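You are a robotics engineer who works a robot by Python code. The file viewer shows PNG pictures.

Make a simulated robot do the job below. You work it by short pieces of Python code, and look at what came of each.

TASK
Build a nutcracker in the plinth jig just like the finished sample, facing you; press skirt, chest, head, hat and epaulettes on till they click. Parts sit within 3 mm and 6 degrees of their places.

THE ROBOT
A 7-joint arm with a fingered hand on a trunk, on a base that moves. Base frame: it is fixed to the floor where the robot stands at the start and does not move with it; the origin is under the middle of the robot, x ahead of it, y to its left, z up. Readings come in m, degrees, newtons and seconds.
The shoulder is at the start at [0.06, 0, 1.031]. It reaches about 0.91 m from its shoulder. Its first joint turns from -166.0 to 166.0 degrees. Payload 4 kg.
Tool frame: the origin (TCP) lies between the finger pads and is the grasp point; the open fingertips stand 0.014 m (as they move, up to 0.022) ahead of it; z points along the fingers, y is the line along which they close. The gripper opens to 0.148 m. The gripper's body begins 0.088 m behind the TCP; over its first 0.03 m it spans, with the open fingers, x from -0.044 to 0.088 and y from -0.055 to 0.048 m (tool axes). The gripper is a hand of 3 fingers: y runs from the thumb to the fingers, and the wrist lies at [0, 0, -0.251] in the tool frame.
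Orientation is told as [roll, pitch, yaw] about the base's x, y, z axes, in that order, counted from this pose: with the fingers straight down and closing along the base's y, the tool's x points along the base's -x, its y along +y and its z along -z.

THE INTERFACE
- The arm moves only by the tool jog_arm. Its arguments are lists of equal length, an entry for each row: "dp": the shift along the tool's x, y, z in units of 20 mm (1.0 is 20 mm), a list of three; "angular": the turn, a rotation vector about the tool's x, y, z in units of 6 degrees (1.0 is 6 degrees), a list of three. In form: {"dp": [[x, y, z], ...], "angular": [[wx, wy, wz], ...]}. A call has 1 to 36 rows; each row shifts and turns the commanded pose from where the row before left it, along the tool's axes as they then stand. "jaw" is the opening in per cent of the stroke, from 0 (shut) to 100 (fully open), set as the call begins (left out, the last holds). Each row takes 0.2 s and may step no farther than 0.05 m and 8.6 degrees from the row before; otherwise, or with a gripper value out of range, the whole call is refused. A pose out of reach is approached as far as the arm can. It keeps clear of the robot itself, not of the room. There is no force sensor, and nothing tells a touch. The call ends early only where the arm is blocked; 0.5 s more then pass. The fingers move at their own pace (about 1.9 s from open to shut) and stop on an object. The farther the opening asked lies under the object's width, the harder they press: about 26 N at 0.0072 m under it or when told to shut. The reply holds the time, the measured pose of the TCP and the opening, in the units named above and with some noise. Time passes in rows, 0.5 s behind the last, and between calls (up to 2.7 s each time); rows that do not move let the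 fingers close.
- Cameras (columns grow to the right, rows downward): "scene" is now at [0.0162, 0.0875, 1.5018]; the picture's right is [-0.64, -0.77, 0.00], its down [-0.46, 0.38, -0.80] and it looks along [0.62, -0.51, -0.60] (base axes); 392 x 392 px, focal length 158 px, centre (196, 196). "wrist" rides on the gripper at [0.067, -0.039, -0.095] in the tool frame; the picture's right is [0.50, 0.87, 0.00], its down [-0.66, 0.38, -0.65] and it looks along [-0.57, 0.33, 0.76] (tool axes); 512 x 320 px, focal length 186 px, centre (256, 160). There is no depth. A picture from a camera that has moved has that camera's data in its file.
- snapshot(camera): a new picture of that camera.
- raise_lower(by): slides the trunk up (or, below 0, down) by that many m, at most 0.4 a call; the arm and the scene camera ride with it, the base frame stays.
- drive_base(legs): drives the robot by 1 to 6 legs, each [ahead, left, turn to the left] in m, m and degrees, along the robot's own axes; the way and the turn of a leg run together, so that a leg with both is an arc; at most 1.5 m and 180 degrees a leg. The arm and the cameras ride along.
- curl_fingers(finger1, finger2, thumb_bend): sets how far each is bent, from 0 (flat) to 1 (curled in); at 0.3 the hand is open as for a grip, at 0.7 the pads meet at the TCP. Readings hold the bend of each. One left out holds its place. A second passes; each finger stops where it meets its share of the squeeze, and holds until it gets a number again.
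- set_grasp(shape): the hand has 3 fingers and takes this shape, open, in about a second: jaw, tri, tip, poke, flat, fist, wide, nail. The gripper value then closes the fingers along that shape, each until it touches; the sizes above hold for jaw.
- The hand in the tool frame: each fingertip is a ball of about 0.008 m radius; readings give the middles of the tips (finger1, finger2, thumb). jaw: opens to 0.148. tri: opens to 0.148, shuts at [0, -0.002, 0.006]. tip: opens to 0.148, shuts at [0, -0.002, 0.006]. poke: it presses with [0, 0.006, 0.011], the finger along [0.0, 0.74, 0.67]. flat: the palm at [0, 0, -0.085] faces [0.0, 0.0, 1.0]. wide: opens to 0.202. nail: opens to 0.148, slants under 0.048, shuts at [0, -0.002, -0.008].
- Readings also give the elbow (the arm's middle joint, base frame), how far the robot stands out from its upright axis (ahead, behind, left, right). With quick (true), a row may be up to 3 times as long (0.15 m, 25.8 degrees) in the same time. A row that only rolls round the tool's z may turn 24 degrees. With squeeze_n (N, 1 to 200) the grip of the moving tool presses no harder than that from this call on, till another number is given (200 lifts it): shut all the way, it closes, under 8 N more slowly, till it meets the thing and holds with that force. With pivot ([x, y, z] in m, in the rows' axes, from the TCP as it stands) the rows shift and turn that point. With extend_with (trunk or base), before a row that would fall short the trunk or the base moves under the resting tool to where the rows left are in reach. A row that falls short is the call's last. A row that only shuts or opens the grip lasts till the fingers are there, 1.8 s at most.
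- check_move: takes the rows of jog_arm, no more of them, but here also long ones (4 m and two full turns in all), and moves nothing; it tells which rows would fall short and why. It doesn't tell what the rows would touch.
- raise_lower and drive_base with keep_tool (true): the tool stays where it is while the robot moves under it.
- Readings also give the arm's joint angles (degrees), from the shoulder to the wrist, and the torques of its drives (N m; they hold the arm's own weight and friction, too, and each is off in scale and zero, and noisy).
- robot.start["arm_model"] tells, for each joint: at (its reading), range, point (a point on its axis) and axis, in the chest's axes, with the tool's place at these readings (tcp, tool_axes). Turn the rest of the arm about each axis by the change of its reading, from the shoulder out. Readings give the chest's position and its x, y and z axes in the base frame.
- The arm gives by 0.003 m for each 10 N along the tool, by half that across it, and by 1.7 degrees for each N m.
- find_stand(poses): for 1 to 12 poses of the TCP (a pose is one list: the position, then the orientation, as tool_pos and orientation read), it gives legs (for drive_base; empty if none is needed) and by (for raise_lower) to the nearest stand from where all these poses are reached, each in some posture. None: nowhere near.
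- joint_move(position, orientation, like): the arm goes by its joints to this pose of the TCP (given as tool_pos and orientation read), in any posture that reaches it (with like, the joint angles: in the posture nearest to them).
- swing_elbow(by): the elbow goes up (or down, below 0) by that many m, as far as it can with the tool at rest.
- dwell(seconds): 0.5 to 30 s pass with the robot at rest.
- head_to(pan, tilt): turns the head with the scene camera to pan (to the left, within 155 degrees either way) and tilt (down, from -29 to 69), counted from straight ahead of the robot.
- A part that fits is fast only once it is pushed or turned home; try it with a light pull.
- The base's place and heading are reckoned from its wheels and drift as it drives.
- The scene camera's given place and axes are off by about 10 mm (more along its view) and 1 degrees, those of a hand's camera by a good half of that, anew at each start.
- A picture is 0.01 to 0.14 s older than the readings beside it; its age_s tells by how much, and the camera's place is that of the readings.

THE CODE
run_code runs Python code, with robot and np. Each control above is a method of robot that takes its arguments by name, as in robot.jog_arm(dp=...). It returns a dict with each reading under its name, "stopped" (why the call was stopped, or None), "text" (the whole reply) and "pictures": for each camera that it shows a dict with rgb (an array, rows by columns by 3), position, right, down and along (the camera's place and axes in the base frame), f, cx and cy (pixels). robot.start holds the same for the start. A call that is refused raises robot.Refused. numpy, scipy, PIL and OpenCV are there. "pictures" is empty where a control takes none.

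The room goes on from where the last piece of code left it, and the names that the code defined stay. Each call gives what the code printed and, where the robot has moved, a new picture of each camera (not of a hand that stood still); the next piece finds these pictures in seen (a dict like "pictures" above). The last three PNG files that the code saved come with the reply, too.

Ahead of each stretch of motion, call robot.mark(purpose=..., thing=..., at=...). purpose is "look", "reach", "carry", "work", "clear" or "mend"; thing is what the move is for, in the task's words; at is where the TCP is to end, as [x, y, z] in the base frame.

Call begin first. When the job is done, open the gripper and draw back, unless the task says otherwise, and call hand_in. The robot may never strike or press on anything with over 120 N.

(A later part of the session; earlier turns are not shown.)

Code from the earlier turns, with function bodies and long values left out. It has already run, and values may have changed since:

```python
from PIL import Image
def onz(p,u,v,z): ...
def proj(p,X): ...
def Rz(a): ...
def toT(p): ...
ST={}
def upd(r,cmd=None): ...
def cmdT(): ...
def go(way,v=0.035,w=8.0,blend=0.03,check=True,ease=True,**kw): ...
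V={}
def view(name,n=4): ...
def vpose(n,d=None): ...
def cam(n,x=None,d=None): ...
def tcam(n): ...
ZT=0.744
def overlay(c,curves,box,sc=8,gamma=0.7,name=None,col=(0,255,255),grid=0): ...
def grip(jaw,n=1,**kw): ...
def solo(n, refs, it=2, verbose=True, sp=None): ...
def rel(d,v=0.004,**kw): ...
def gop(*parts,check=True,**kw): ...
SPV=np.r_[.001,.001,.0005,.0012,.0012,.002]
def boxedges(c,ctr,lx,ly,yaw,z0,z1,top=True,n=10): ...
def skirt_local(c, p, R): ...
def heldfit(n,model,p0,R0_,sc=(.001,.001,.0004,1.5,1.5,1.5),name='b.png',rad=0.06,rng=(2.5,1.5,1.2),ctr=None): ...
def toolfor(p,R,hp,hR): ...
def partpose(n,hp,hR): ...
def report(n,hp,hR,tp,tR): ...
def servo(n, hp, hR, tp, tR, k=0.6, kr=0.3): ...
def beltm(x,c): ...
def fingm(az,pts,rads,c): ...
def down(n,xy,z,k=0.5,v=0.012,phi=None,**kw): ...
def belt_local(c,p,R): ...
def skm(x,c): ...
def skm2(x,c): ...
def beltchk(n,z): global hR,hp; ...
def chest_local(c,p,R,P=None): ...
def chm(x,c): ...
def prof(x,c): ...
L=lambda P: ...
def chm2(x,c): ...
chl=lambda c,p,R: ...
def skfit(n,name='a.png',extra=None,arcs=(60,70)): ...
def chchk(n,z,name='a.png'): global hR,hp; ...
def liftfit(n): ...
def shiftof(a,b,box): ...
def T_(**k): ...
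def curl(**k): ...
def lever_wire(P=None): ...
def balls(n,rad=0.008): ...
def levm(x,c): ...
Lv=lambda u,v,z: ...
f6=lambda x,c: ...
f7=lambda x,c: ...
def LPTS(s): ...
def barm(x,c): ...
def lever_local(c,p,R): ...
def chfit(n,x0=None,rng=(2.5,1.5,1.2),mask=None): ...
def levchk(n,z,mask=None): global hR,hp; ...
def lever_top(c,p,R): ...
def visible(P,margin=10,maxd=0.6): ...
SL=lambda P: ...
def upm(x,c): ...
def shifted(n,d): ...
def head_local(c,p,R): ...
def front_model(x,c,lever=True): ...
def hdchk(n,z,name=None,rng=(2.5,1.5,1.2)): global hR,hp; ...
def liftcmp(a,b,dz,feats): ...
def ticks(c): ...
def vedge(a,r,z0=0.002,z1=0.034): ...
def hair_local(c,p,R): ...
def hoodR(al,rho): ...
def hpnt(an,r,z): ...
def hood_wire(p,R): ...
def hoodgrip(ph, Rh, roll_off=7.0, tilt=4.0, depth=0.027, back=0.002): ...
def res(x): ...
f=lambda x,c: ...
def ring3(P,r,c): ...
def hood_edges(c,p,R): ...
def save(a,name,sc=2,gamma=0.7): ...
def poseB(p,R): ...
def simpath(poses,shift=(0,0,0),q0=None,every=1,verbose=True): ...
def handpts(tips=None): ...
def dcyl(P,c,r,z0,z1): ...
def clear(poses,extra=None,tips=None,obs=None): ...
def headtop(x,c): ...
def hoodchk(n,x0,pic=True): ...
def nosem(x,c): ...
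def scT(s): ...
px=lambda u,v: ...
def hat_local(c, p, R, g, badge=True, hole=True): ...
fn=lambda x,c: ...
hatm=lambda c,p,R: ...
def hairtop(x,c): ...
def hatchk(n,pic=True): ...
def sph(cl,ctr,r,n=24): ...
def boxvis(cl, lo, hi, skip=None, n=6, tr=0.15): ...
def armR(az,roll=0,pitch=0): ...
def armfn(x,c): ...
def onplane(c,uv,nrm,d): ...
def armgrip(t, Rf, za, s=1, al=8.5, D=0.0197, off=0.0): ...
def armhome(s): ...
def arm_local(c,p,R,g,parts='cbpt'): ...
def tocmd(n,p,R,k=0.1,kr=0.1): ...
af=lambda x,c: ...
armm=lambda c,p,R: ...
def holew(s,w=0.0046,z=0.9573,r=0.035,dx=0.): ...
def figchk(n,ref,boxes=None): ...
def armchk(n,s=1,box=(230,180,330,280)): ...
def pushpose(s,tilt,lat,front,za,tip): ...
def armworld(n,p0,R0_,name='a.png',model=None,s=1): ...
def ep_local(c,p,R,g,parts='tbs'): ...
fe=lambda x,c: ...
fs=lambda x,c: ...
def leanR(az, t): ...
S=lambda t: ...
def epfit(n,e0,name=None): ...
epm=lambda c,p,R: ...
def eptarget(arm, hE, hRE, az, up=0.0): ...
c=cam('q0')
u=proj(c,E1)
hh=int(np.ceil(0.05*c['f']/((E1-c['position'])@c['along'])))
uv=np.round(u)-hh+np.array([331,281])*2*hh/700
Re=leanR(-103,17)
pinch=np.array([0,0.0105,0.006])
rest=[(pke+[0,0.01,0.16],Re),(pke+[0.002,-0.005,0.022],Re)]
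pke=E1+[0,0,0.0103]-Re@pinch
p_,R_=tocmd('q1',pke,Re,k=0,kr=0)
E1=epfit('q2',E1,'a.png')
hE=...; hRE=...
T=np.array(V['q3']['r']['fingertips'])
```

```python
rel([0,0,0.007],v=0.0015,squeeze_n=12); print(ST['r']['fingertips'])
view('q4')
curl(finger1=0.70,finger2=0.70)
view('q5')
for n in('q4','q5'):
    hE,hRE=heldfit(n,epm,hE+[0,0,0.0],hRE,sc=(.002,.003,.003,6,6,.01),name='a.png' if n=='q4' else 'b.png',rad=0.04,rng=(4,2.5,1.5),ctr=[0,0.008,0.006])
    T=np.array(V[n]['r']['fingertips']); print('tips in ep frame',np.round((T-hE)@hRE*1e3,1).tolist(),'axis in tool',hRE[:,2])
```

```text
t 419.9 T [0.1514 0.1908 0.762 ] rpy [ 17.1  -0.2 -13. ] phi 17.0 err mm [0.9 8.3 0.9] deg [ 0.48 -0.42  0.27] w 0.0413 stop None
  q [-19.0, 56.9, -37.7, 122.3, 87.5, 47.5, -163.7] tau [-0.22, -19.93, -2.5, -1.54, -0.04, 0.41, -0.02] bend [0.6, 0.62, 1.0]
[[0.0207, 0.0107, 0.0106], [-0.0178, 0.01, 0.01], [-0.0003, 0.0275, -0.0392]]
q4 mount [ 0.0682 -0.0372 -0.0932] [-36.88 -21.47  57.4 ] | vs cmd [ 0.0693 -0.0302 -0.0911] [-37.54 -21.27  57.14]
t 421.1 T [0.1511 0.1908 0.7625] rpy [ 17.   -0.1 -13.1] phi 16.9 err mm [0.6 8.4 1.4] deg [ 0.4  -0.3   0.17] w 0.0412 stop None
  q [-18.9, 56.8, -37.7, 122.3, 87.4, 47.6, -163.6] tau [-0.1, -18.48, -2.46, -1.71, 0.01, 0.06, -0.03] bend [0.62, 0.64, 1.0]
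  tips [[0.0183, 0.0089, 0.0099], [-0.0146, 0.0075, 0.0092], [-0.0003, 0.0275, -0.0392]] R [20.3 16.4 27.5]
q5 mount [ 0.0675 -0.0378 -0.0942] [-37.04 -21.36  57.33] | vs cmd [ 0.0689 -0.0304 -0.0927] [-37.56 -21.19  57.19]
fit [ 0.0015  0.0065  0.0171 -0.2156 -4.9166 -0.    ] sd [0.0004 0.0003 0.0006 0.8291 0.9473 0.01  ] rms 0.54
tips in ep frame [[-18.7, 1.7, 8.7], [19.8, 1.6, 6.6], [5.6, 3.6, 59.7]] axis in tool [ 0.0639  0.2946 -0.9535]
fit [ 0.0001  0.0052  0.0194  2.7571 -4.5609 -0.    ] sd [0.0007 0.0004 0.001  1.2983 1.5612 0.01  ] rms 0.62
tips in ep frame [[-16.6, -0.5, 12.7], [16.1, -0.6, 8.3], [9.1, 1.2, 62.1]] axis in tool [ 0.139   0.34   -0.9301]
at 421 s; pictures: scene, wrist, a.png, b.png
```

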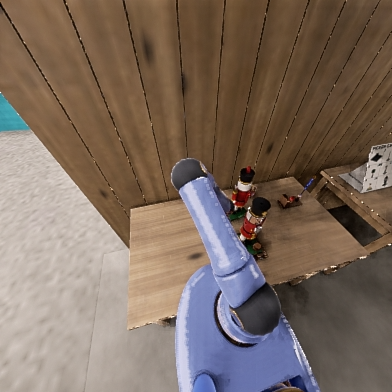

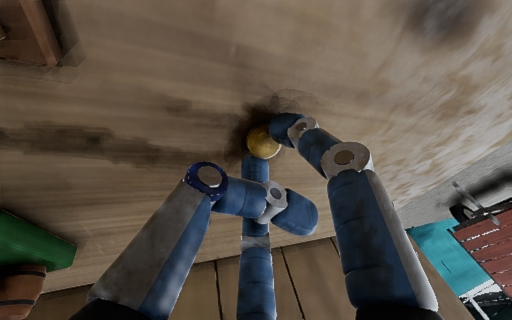

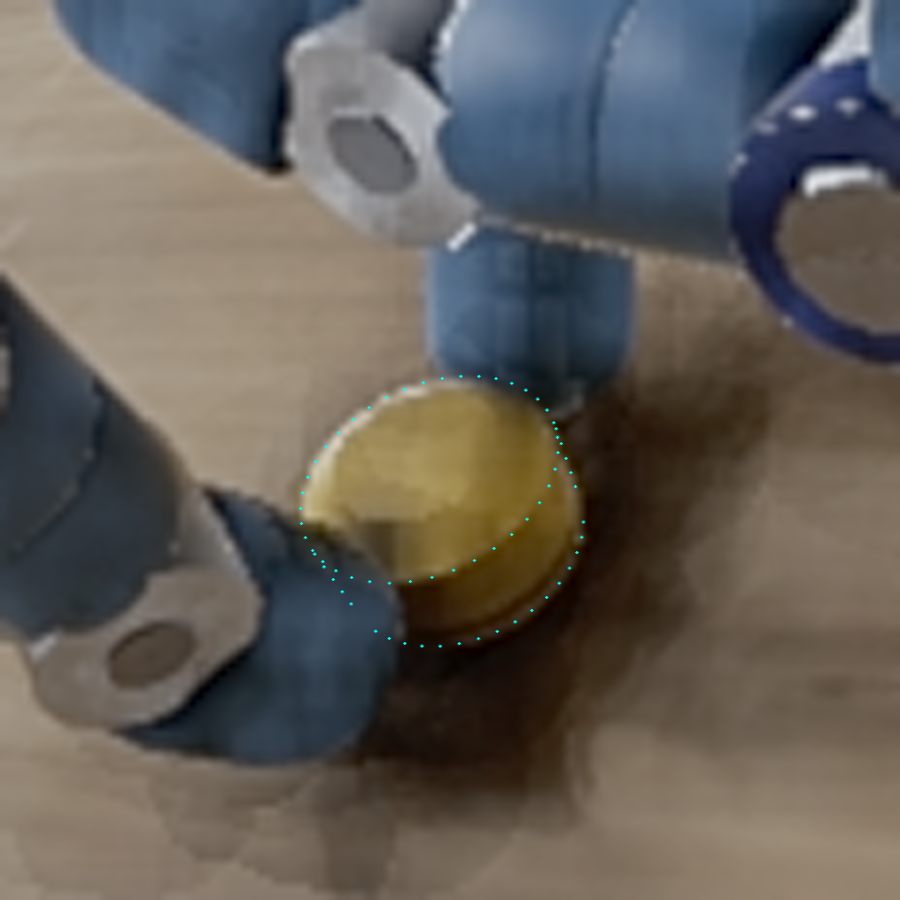

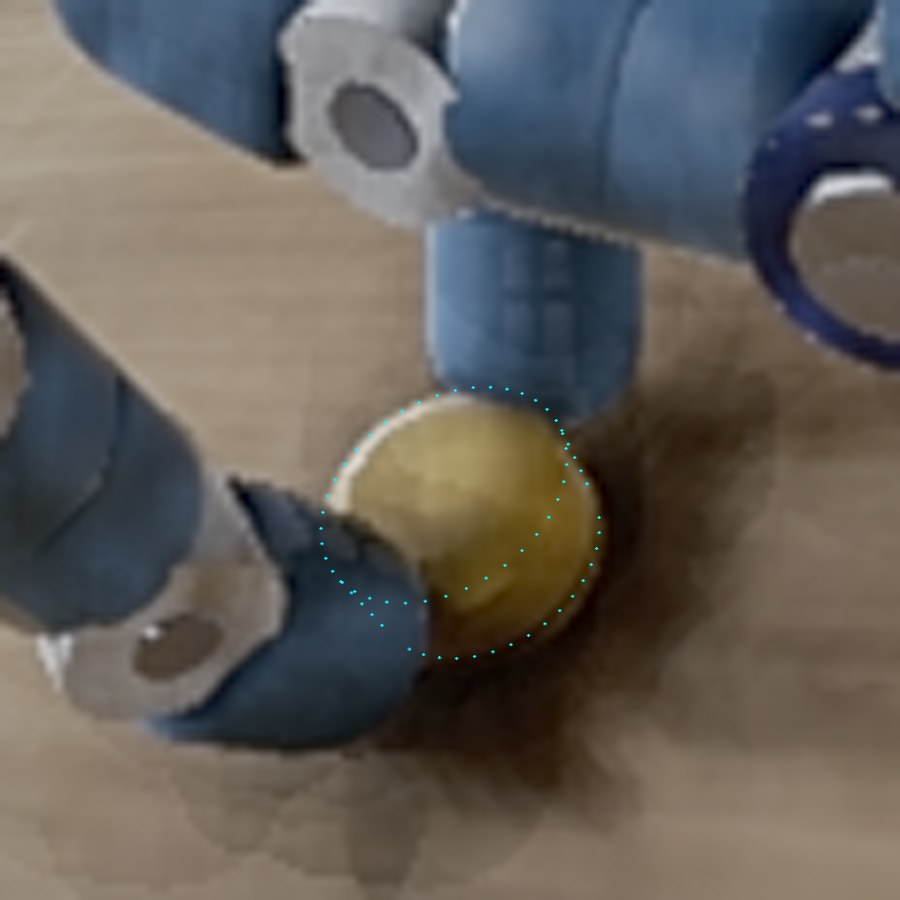

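```python
curl(finger1=0.57,finger2=0.57)
view('q6'); solo('q6',['q1','q2','q0','k0','l0','l8','m0'],sp=SPV*3); E1=epfit('q6',E1,'a.png')
```

```text
t 422.3 T [0.1514 0.1908 0.7619] rpy [ 17.   -0.2 -13.2] phi 16.8 err mm [0.9 8.3 0.8] deg [ 0.38 -0.4   0.07] w 0.0406 stop None
  q [-18.9, 56.9, -37.7, 122.3, 87.5, 47.5, -163.7] tau [-0.14, -19.59, -2.49, -1.66, 0.03, 0.46, -0.03] bend [0.57, 0.59, 1.0]
  tips [[0.0265, 0.0146, 0.0072], [-0.0248, 0.0144, 0.0069], [-0.0003, 0.0275, -0.0392]] R [30.3 28.7 27.5]
q6 mount [ 0.0666 -0.0383 -0.0939] [-37.   -21.35  57.27] | vs cmd [ 0.068  -0.031  -0.0917] [-37.58 -21.31  57.16]
q6 matches [('q1', 28), ('q2', 45), ('q0', 26), ('k0', 30), ('l0', 15), ('l8', 20), ('m0', 15)] d [-1.46  0.44  0.47] [-0.01  0.09 -0.1 ] rms 0.43 pose [0.1502 0.1916 0.7619]
fit [0.1525 0.2022] sd [0.0001 0.0001] rms 0.59
ep in tool [ 0.2  7.  14.3] tips over table [17.  17.3 65.2]
at 422 s; pictures: scene, wrist, a.png
```

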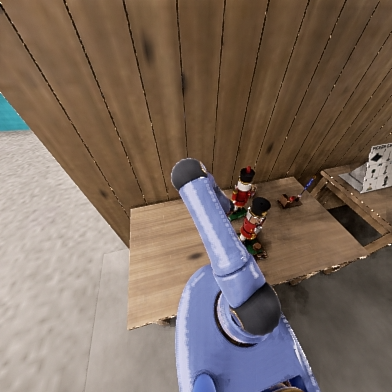

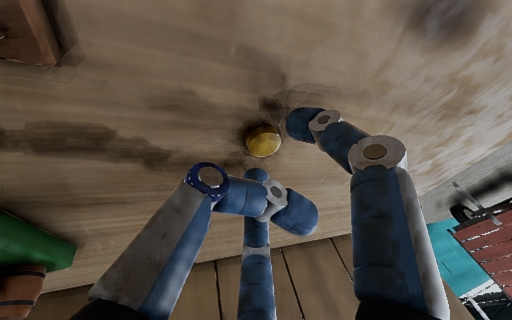

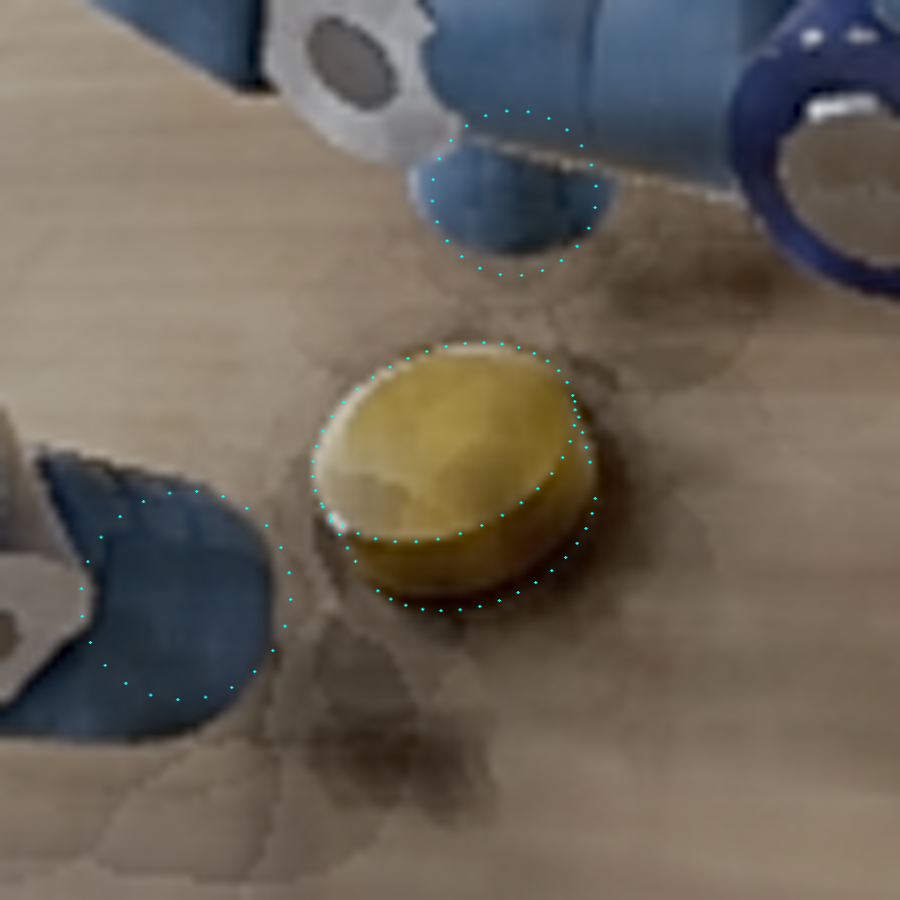

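```python
rel(np.array([0,0,-0.0082])-0.0008*np.r_[Re[:2,1],0],v=0.003,squeeze_n=30)
view('q7'); solo('q7',['q1','q2','q6','k0','l0','l8','m0'],sp=SPV*3); E1=epfit('q7',E1,'a.png'); print(ST['r']['fingertips'])
pt,Rt=vpose('q7'); print('height at contact',(pt+Rt@[0,0.011,0.006])[2]-ZT)
```

```text
t 423.8 T [0.149  0.1899 0.7525] rpy [ 17.   -0.2 -13.2] phi 16.8 err mm [-1.3  8.2 -0.4] deg [ 0.38 -0.4   0.07] w 0.0394 stop None
  q [-18.2, 58.2, -36.8, 121.7, 88.8, 47.2, -164.9] tau [-0.19, -19.37, -2.45, -1.63, 0.02, 0.46, -0.03] bend [0.56, 0.56, 1.0]
q7 mount [ 0.0642 -0.037  -0.0946] [-36.95 -21.21  57.2 ] | vs cmd [ 0.0677 -0.0306 -0.0914] [-37.52 -21.17  57.09]
q7 matches [('q1', 22), ('q2', 42), ('q6', 39), ('k0', 29), ('l0', 9), ('l8', 18), ('m0', 12)] d [-0.22  0.87  0.12] [-0.03 -0.   -0.18] rms 0.39 pose [0.1503 0.1914 0.7526]
fit [0.1525 0.2025] sd [0.0001 0.0001] rms 0.53
ep in tool [ 0.5 10.1  5.6] tips over table [ 8.9 10.3 55.9]
[[0.0285, 0.0174, 0.0067], [-0.0282, 0.0171, 0.0054], [-0.0003, 0.0275, -0.0392]]
height at contact 0.007849209829362769
at 424 s; pictures: scene, wrist, a.png
```

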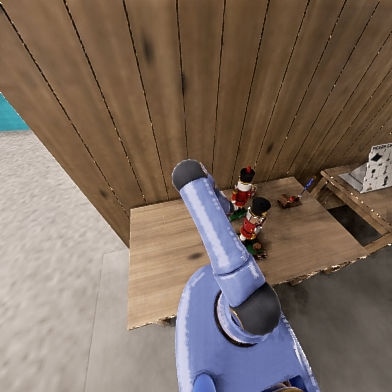

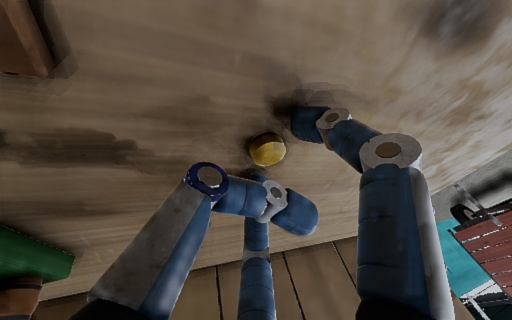

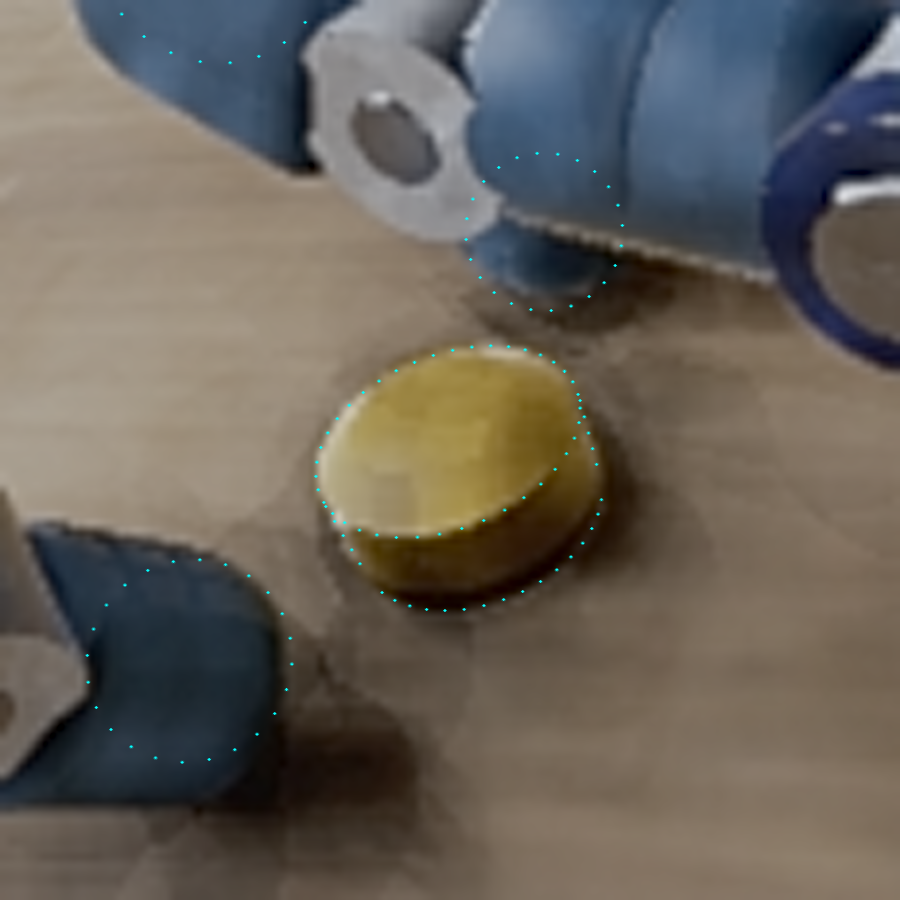

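```python
curl(finger1=0.643,finger2=0.643)
c0=cmdT()[0]
gop(([(c0+[0,0,0.005],None)],dict(v=0.0008)),([(c0+[0,0,0.016],None)],dict(v=0.005)))
view('q8')
hE,hRE=heldfit('q8',epm,np.array([0,0.008,0.006])+Re.T@[0,0,-0.008],Re.T@Rz(-13),sc=(.002,.003,.002,5,5,.01),name='a.png',rad=0.04,rng=(4,2.5,1.5),ctr=[0,0.008,0.006])
T=np.array(V['q8']['r']['fingertips']); print(T,'tips in ep frame',np.round((T-hE)@hRE*1e3,1).tolist(),'axis in tool',hRE[:,2])
```

```text
t 425.0 T [0.1504 0.1915 0.7542] rpy [ 17.2   0.  -13. ] phi 17.0 err mm [0.1 9.8 1.3] deg [ 0.62 -0.25  0.27] w 0.0379 stop None
  q [-18.3, 58.0, -36.9, 121.7, 88.5, 47.4, -164.6] tau [0.57, -16.3, -2.44, -1.25, -0.12, -0.9, -0.08] bend [0.63, 0.64, 1.0]
  tips [[0.0174, 0.0091, 0.0065], [-0.0167, 0.007, 0.0067], [-0.0003, 0.0275, -0.0392]] R [19.6 18.1 27.5]
t 427.8 T [0.15   0.1884 0.7679] rpy [ 17.   -0.2 -13.1] phi 16.9 err mm [-0.3  6.8 -1. ] deg [ 0.38 -0.4   0.17] w 0.0361 stop None
  q [-18.8, 55.8, -38.0, 122.6, 86.3, 47.4, -163.2] tau [-0.29, -19.74, -2.53, -1.55, 0.04, 0.43, -0.03] bend [0.64, 0.64, 1.0]
q8 mount [ 0.0659 -0.0374 -0.0945] [-36.96 -21.39  57.25] | vs cmd [ 0.068  -0.0325 -0.0911] [-37.54 -21.3   57.05]
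fit [-0.0007  0.006   0.0162  4.0507 10.5579  0.    ] sd [0.0007 0.0004 0.001  1.1685 1.4781 0.01  ] rms 0.85
[[ 0.0176  0.01    0.0065]
 [-0.0165  0.0101  0.0059]
 [-0.0003  0.0275 -0.0392]] tips in ep frame [[-19.8, 1.4, 7.2], [13.6, -0.7, 13.7], [-10.7, 0.5, 58.5]] axis in tool [-0.1732  0.3588 -0.9172]
at 428 s; pictures: scene, wrist, a.png
```

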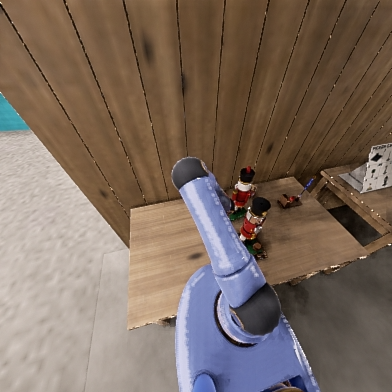

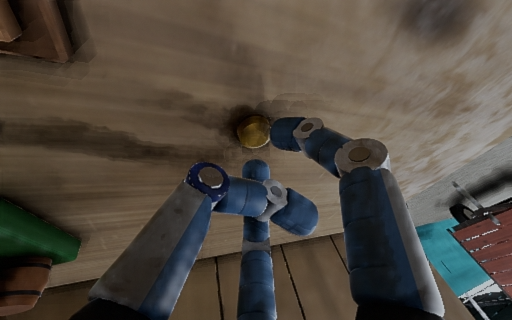

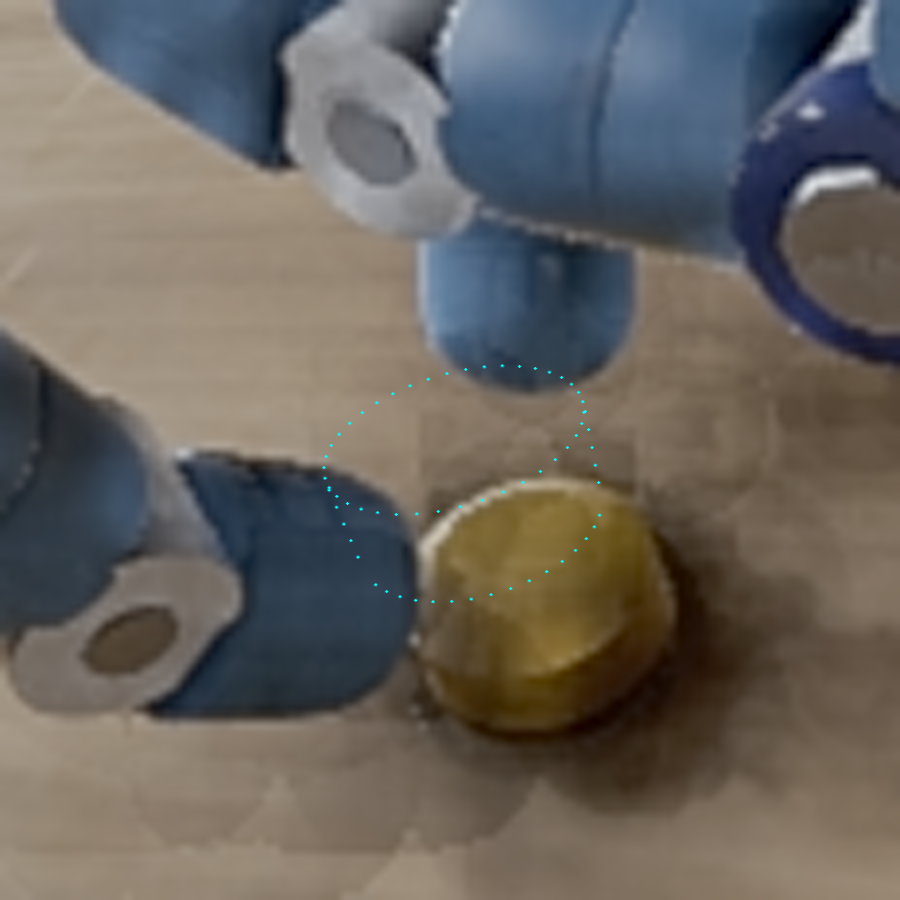

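```python
solo('q8',['q1','q2','q6','k0','l0','l8','m0'],sp=SPV*3); E0=E1.copy(); E1=epfit('q8',E1,'a.png'); print((E1-E0)*1e3, Re.T@(E1-E0)*1e3)
ims=[]
for n in('p7','p8','q3','q4','q5','q7'):
    c=tcam(n); T=np.array(V[n]['r']['fingertips']); ims.append(overlay(c,[sph(c,t,0.008,30) for t in T[:2]],(195,135,285,215),5.5,gamma=0.5))
Image.fromarray(np.vstack([np.hstack(ims[:3]),np.hstack(ims[3:])])).save('b.png')
```

```text
q8 matches [('q1', 35), ('q2', 28), ('q6', 41), ('k0', 22), ('l0', 13), ('l8', 19), ('m0', 18)] d [-0.88  0.99 -0.06] [-0.03  0.09 -0.3 ] rms 0.43 pose [0.1499 0.19   0.7678]
fit [0.152  0.2024] sd [0.0002 0.0002] rms 0.75
ep in tool [ 0.9  6.9 20.4] tips over table [22.2 22.9 71. ]
[-0.4767 -0.0865  0.    ] [ 0.4451 -0.1832 -0.056 ]
at 428 s; pictures: a.png, b.png
```

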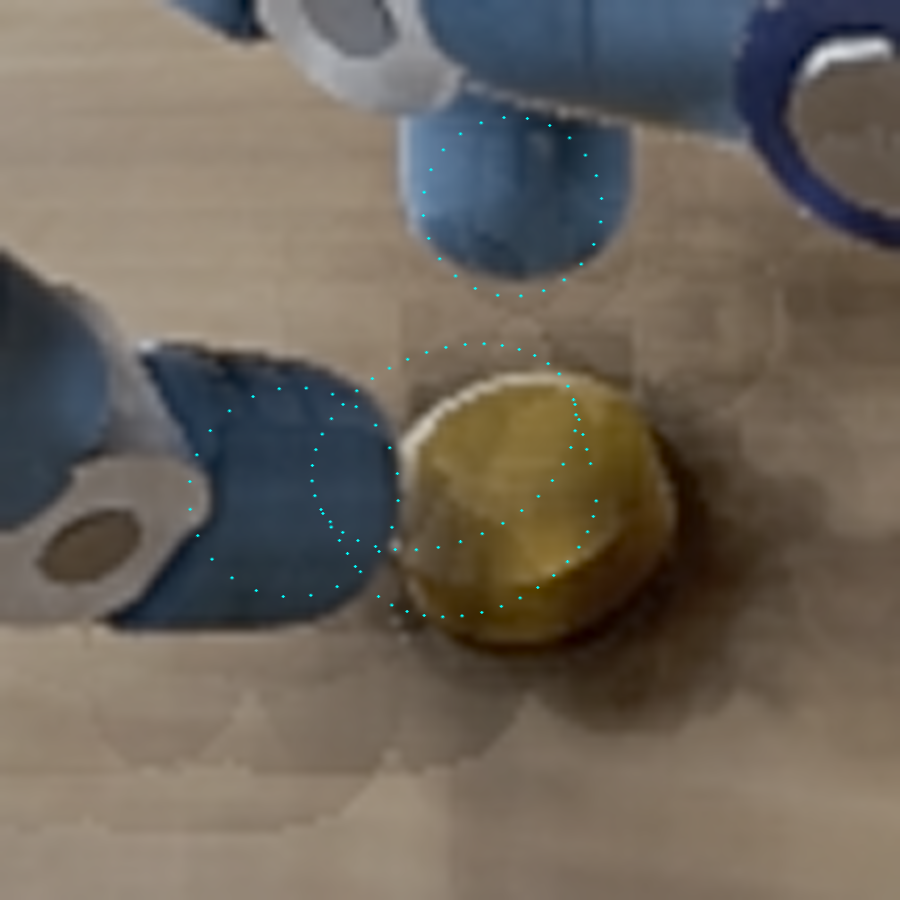

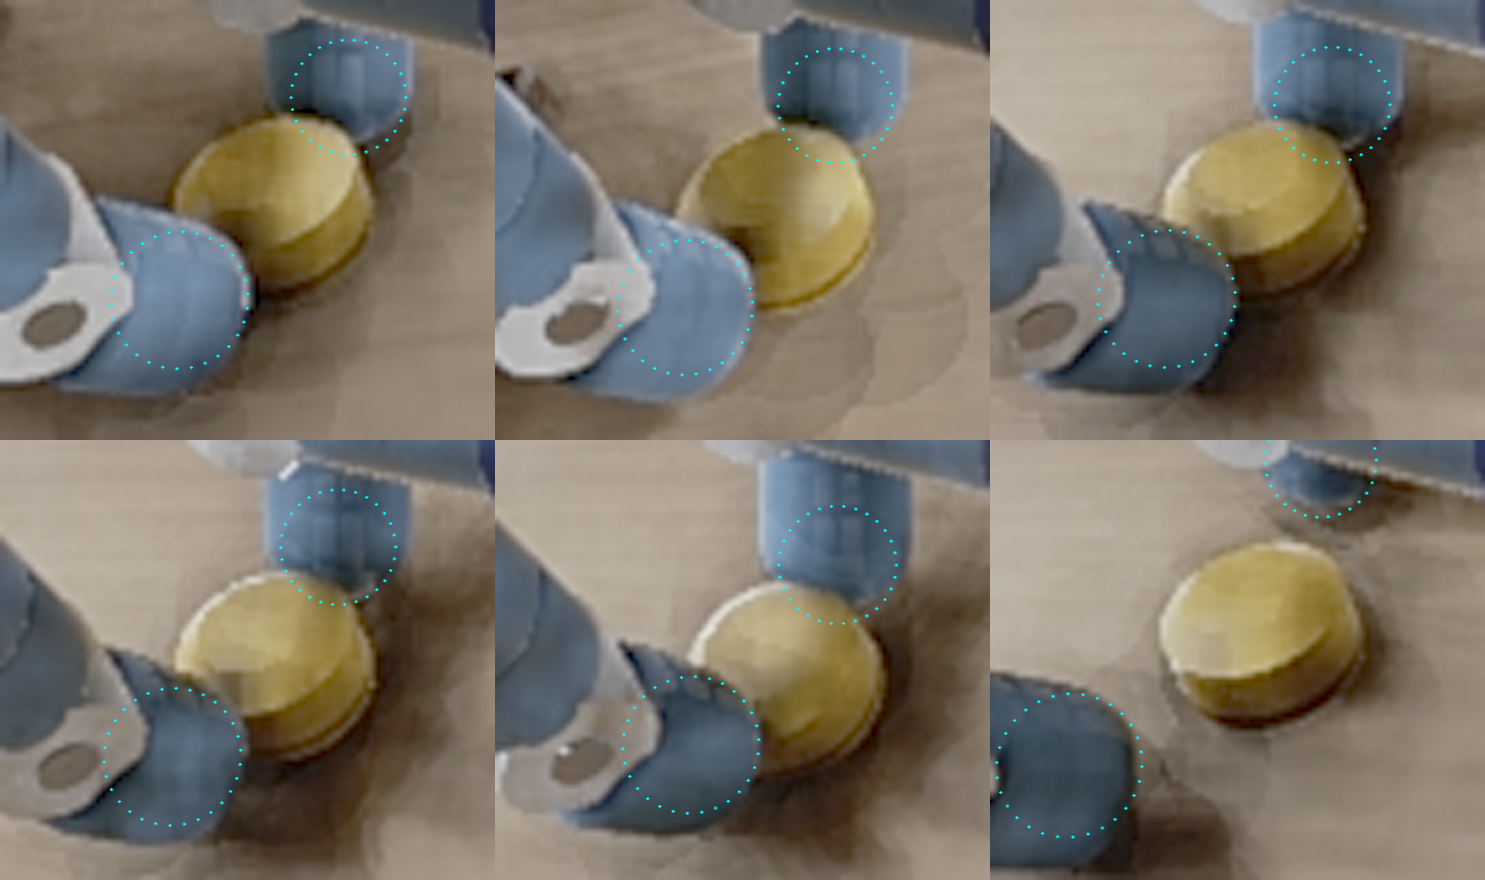

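```python
c=cam('q8'); u=proj(c,E1+[0,0,0.008]); hh=int(np.ceil(0.04*c['f']/((E1+[0,0,0.008]-c['position'])@c['along']))); uv=np.round(u)-hh+np.array([528,478])*2*hh/900
E1=epfit('q8',np.r_[onz(c,*uv,ZT+0.0098)[:2],ZT],'b.png'); print(Re.T@(E1-E0)*1e3)
Rn=leanR(-103,10)
p_,R_=tocmd('q8',E1+[0,0,0.055],Rn,k=0,kr=0)
go([(p_,R_)],v=0.015,w=4)
r=robot.set_grasp(shape='nail'); upd(r,(ST['cp'],ST['cR'])); print(r['fingertips'])
grip(23,squeeze_n=5)
view('q9'); save(V['q9']['rgb'],'a.png',2.5)
```

```text
fit [0.1488 0.1945] sd [0.0001 0.0001] rms 0.54
ep in tool [ 2.1 -1.2 17.9] tips over table [22.2 22.9 71. ]
[ 1.7716 -8.309  -2.5403]
t 429.0 T [0.1489 0.1938 0.798 ] rpy [ 10.2   0.2 -12.7] phi 17.3 err mm [-0.3  7.7 -0.4] deg [ 0.54 -0.21  0.21] w 0.036 stop None
  q [-27.5, 51.0, -42.8, 124.2, 77.5, 43.2, -151.3] tau [-0.17, -17.82, -2.64, -2.52, -0.03, 0.4, -0.01] bend [0.64, 0.64, 1.0]
[[0.069, 0.0403, 0.0066], [-0.0699, 0.0405, 0.0062], [0.0002, -0.0762, 0.0075]]
t 432.8 T [0.149  0.1939 0.7978] rpy [ 10.3   0.1 -12.6] phi 17.4 err mm [-0.2  7.8 -0.6] deg [ 0.62 -0.33  0.31] w 0.0346 stop None
  q [-27.4, 51.0, -42.8, 124.1, 77.5, 43.3, -151.3] tau [-0.11, -18.39, -2.63, -2.17, 0.0, 0.26, -0.03] bend [0.66, 0.66, 0.54]
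  tips [[0.0212, 0.0117, -0.0081], [-0.0222, 0.0124, -0.0075], [0.0, -0.0251, -0.0078]]
q9 mount [ 0.0654 -0.0376 -0.0953] [-36.8  -21.37  57.45] | vs cmd [ 0.0673 -0.0318 -0.0929] [-37.51 -21.04  57.25]
at 433 s; pictures: scene, wrist, b.png, a.png
```

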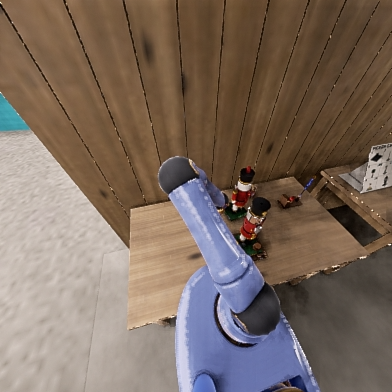

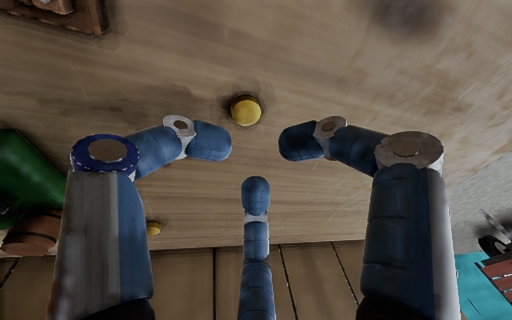

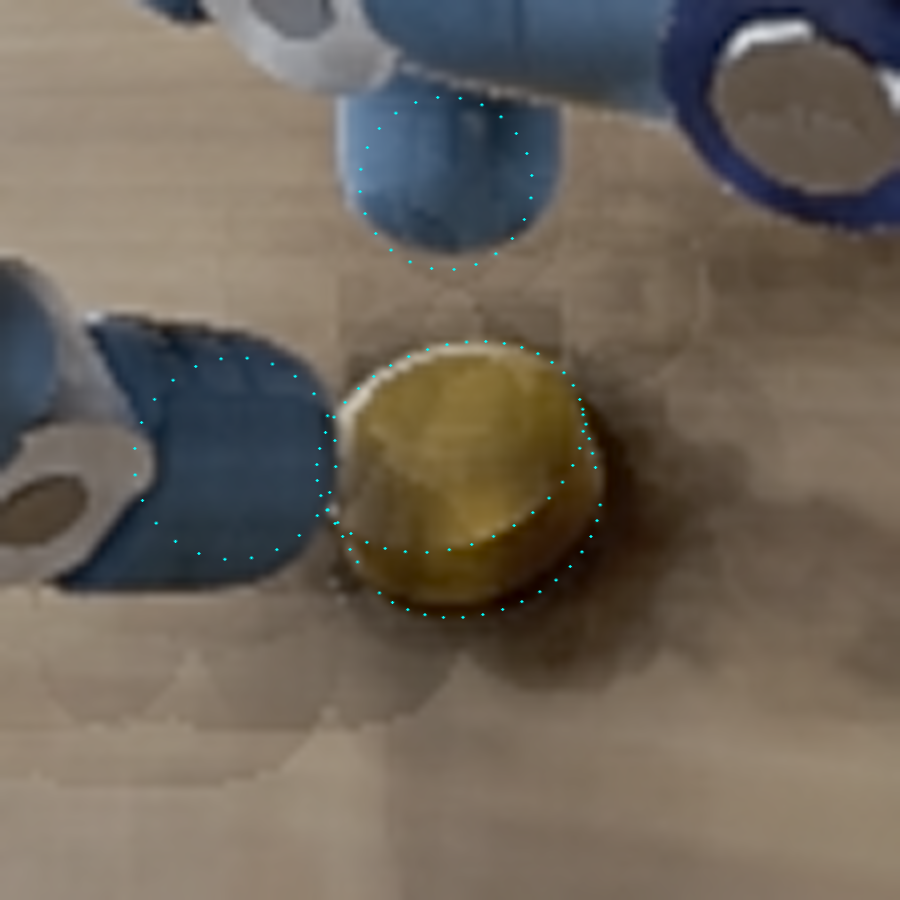

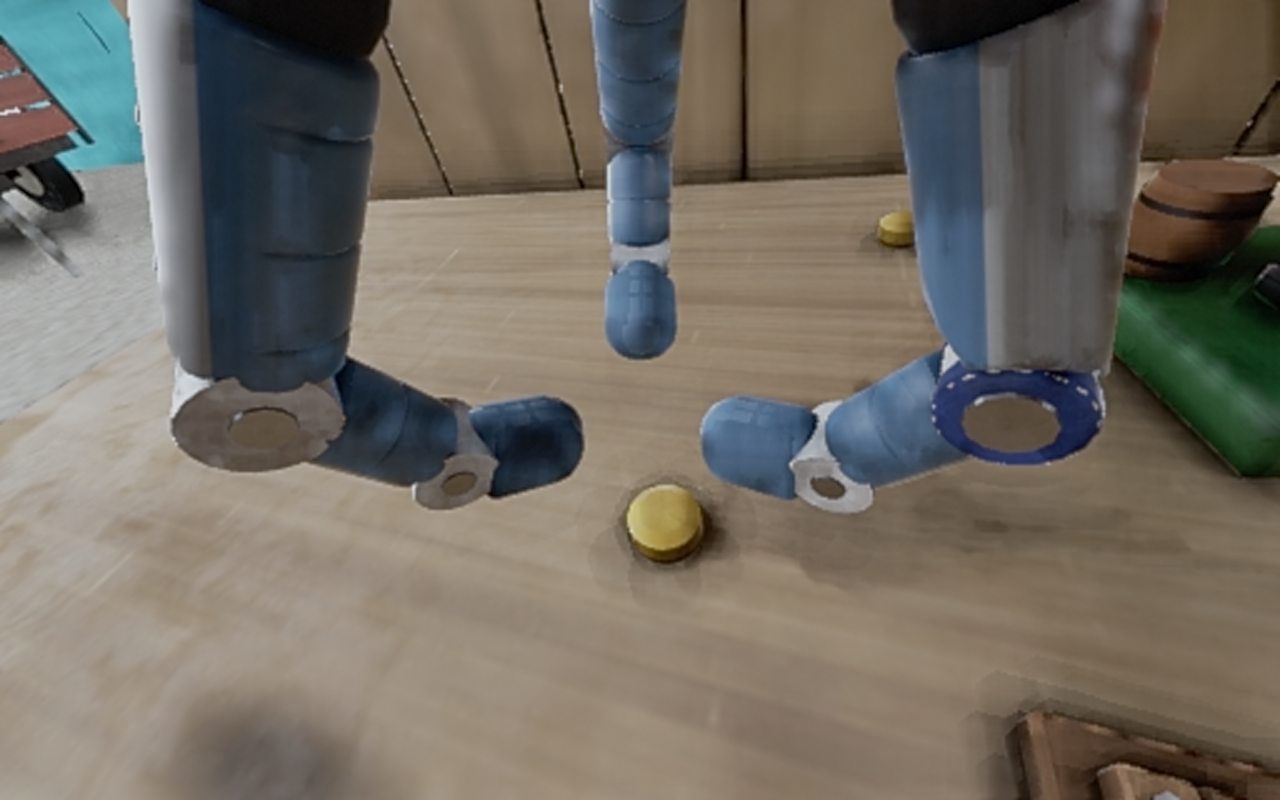

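```python
solo('q9',['q1','q2','q6','q0','k0','l0','l8','m0'],sp=SPV*3); E1=epfit('q9',E1)
Rn=leanR(-103,11)
p_,R_=tocmd('q9',E1+[0,0,0.0085],Rn,k=0,kr=0)
go([(p_+[0,0,0.018],R_),(p_,R_)],v=0.010,w=2,blend=0.004)
view('q10'); solo('q10',['q1','q2','q6','q9','k0','l0','l8','m0'],sp=SPV*3); E1=epfit('q10',E1,'a.png'); print(vpose('q10')[0]-E1, ST['r']['fingertips'])
```

```text
q9 matches [('q1', 35), ('q2', 31), ('q6', 26), ('q0', 84), ('k0', 85), ('l0', 26), ('l8', 25), ('m0', 46)] d [-0.55  0.73  0.19] [ 0.    0.15 -0.29] rms 0.21 pose [0.1493 0.1949 0.7982]
fit [0.1486 0.1944] sd [0.0001 0.0001] rms 0.46
ep in tool [ 0.4 -9.1 47. ] tips over table [66.1 65.4 59.1]
t 434.5 T [0.1491 0.1962 0.7523] rpy [ 10.7  -0.1 -12.7] phi 17.3 err mm [ 0.6 10.6  1.4] deg [ 0.24 -0.16  0.29] w 0.034 stop None
  q [-23.7, 57.2, -37.7, 122.3, 86.4, 41.3, -158.7] tau [0.09, -18.88, -2.39, -1.92, 0.09, 0.19, -0.07] bend [0.66, 0.66, 0.54]
q10 mount [ 0.066  -0.0402 -0.095 ] [-37.07 -21.37  57.3 ] | vs cmd [ 0.0677 -0.0305 -0.0942] [-37.39 -21.18  57.06]
q10 matches [('q1', 26), ('q2', 36), ('q6', 33), ('q9', 77), ('k0', 71), ('l0', 23), ('l8', 22), ('m0', 41)] d [-0.47 -0.1   0.65] [-0.05  0.05 -0.16] rms 0.2 pose [0.149  0.1954 0.7528]
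fit [0.1487 0.1944] sd [0.0001 0.0001] rms 0.7
ep in tool [ 0.1 -1.5  2.3] tips over table [20.7 20.3 13.6]
[0.0003 0.001  0.0106] [[0.0212, 0.0117, -0.0081], [-0.0222, 0.0124, -0.0075], [0.0, -0.0251, -0.0078]]
at 435 s; pictures: scene, wrist, a.png
```

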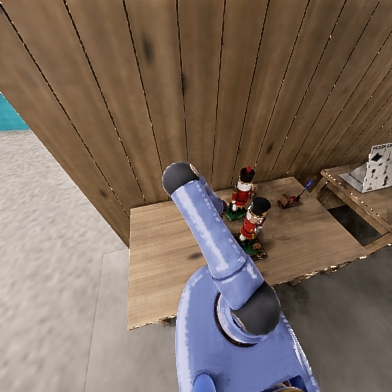

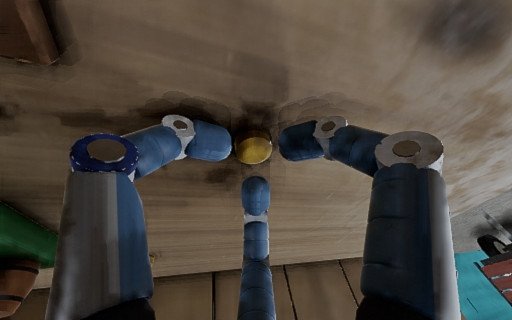

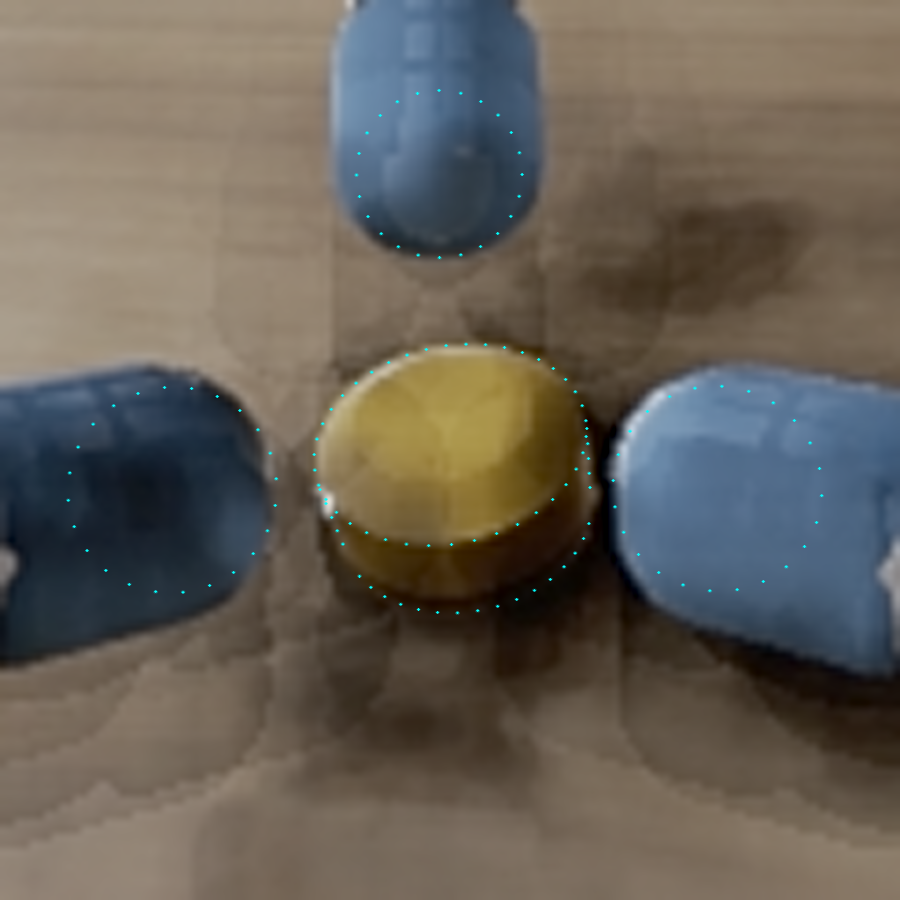

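```python
rel([-0.0002,-0.0005,-0.005],v=0.002)
view('q11'); solo('q11',['q1','q2','q10','q9','k0','l0','l8','m0'],sp=SPV*3); E1=epfit('q11',E1,'a.png'); print(vpose('q11')[0]-E1, ST['r']['fingertips'])
```

```text
t 435.8 T [0.1482 0.1929 0.7445] rpy [ 10.7  -0.2 -12.7] phi 17.3 err mm [-0.1  7.8 -1.4] deg [ 0.22 -0.26  0.29] w 0.034 stop None
  q [-23.0, 58.2, -36.9, 122.0, 87.7, 41.0, -160.0] tau [-0.09, -19.35, -2.51, -1.58, 0.03, 0.2, -0.06] bend [0.66, 0.66, 0.54]
q11 mount [ 0.0661 -0.0372 -0.0946] [-36.94 -21.35  57.35] | vs cmd [ 0.068  -0.0308 -0.0914] [-37.3  -21.24  57.07]
q11 matches [('q1', 21), ('q2', 34), ('q10', 91), ('q9', 73), ('k0', 66), ('l0', 21), ('l8', 20), ('m0', 43)] d [-0.39  1.09  0.87] [ 0.03  0.06 -0.19] rms 0.22 pose [0.1484 0.1947 0.7453]
fit [0.1489 0.1946] sd [0.0001 0.0001] rms 0.47
ep in tool [-0.6  0.9 -4.9] tips over table [13.1 12.7  6. ]
[-0.0005  0.0001  0.003 ] [[0.0212, 0.0117, -0.0081], [-0.0222, 0.0124, -0.0075], [0.0, -0.0251, -0.0078]]
at 436 s; pictures: scene, wrist, a.png
```

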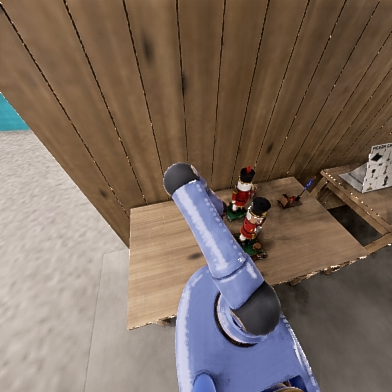

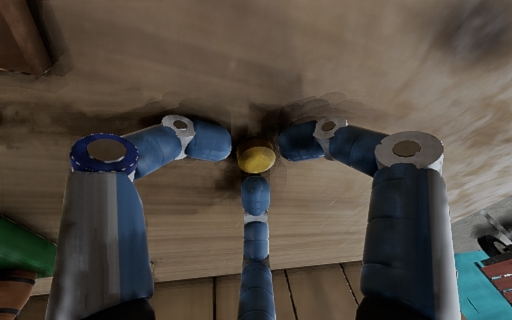

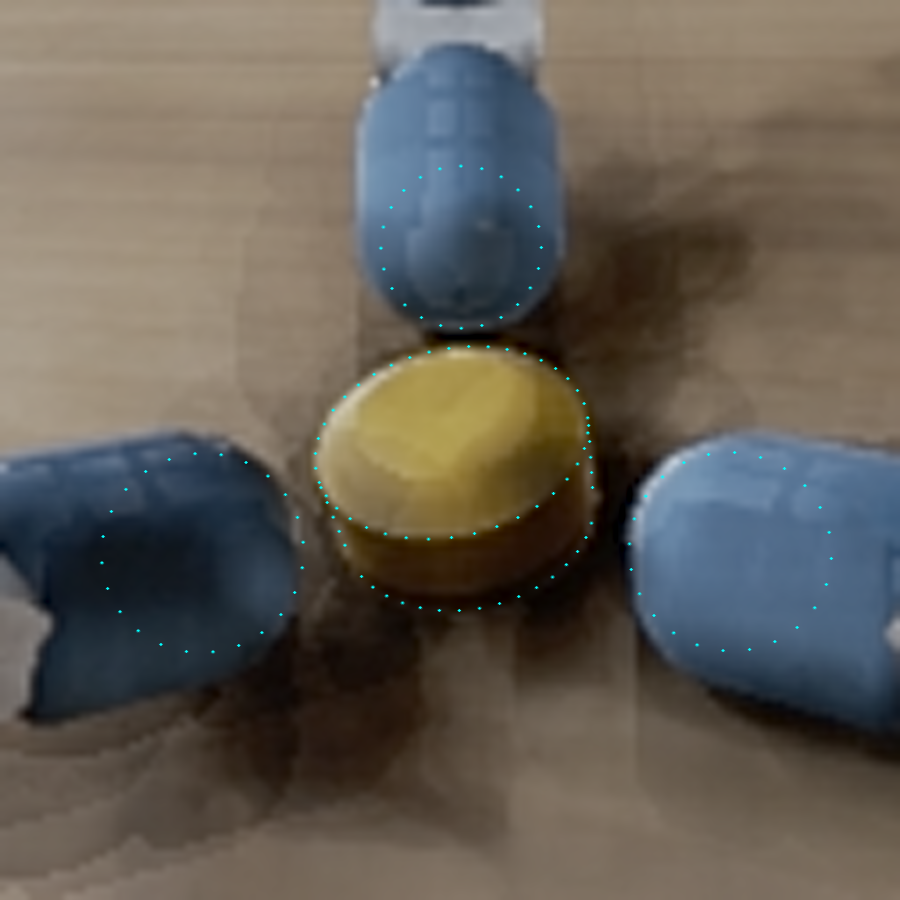

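```python
rel([0,0.0003,-0.002],v=0.002)
view('q12'); solo('q12',['q11','q10','q9','k0','l0','l8','m0'],sp=SPV*3); E1=epfit('q12',E1); print(vpose('q12')[0]-E1, ST['r']['fingertips'])
```

```text
t 436.5 T [0.1497 0.1946 0.7441] rpy [ 10.7  -0.2 -12.7] phi 17.3 err mm [1.4 9.3 0.2] deg [ 0.22 -0.26  0.29] w 0.034 stop None
  q [-23.0, 58.3, -36.8, 121.9, 87.8, 40.9, -160.1] tau [-0.48, -19.56, -2.38, -1.36, -0.03, 0.22, 0.0] bend [0.66, 0.66, 0.54]
q12 mount [ 0.0675 -0.0406 -0.095 ] [-36.87 -21.26  57.37] | vs cmd [ 0.0682 -0.0322 -0.0931] [-37.23 -21.15  57.09]
q12 matches [('q11', 91), ('q10', 88), ('q9', 71), ('k0', 71), ('l0', 22), ('l8', 21), ('m0', 45)] d [-0.75  0.77  0.46] [-0.01 -0.01 -0.19] rms 0.2 pose [0.1485 0.1946 0.7443]
fit [0.1489 0.1946] sd [0.0001 0.0001] rms 0.56
ep in tool [-0.4  1.2 -5.8] tips over table [12.1 11.8  5.1]
[-0.0004 -0.      0.0021] [[0.0212, 0.0117, -0.0081], [-0.0222, 0.0124, -0.0075], [0.0, -0.0251, -0.0078]]
at 437 s; pictures: scene, wrist
```

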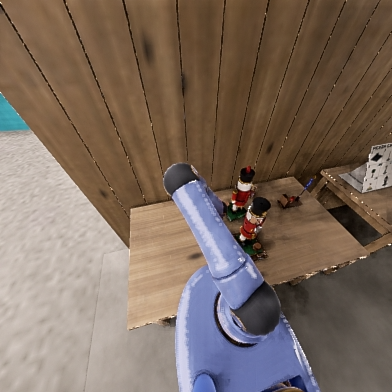

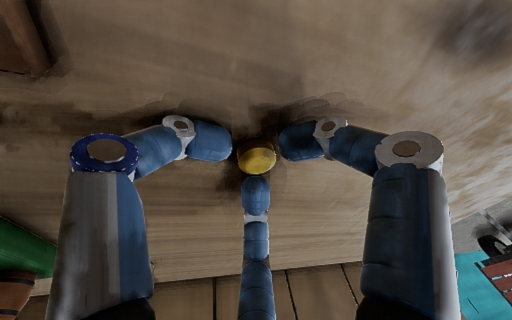

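```python
rel([0,0.0003,-0.0022],v=0.002)
view('q13'); solo('q13',['q11','q10','q9','k0','l0','l8','m0'],sp=SPV*3); E1=epfit('q13',E1); print(vpose('q13')[0]-E1, ST['r']['fingertips'])
```

```text
t 437.6 T [0.1484 0.1935 0.744 ] rpy [ 10.7  -0.3 -12.7] phi 17.3 err mm [0.1 7.8 2.3] deg [ 0.2  -0.36  0.29] w 0.034 stop None
  q [-22.9, 58.5, -36.6, 121.7, 88.1, 40.8, -160.2] tau [-0.67, -17.69, -0.96, -1.16, 0.19, 0.89, -0.06] bend [0.66, 0.66, 0.54]
q13 mount [ 0.0665 -0.0388 -0.0945] [-36.93 -21.34  57.4 ] | vs cmd [ 0.0683 -0.0317 -0.0949] [-37.35 -21.3   57.07]
q13 matches [('q11', 93), ('q10', 91), ('q9', 72), ('k0', 67), ('l0', 22), ('l8', 20), ('m0', 43)] d [ 0.22  0.86 -0.35] [-0.06  0.06 -0.2 ] rms 0.21 pose [0.1489 0.1943 0.7433]
fit [0.1488 0.1945] sd [0.0001 0.0001] rms 0.58
ep in tool [ 0.1  1.5 -6.8] tips over table [11.1 10.8  5.3]
[ 0.0001 -0.0002  0.0011] [[0.0212, 0.0117, -0.0081], [-0.0222, 0.0124, -0.0075], [0.0001, -0.0241, -0.0088]]
at 438 s; pictures: scene, wrist
```

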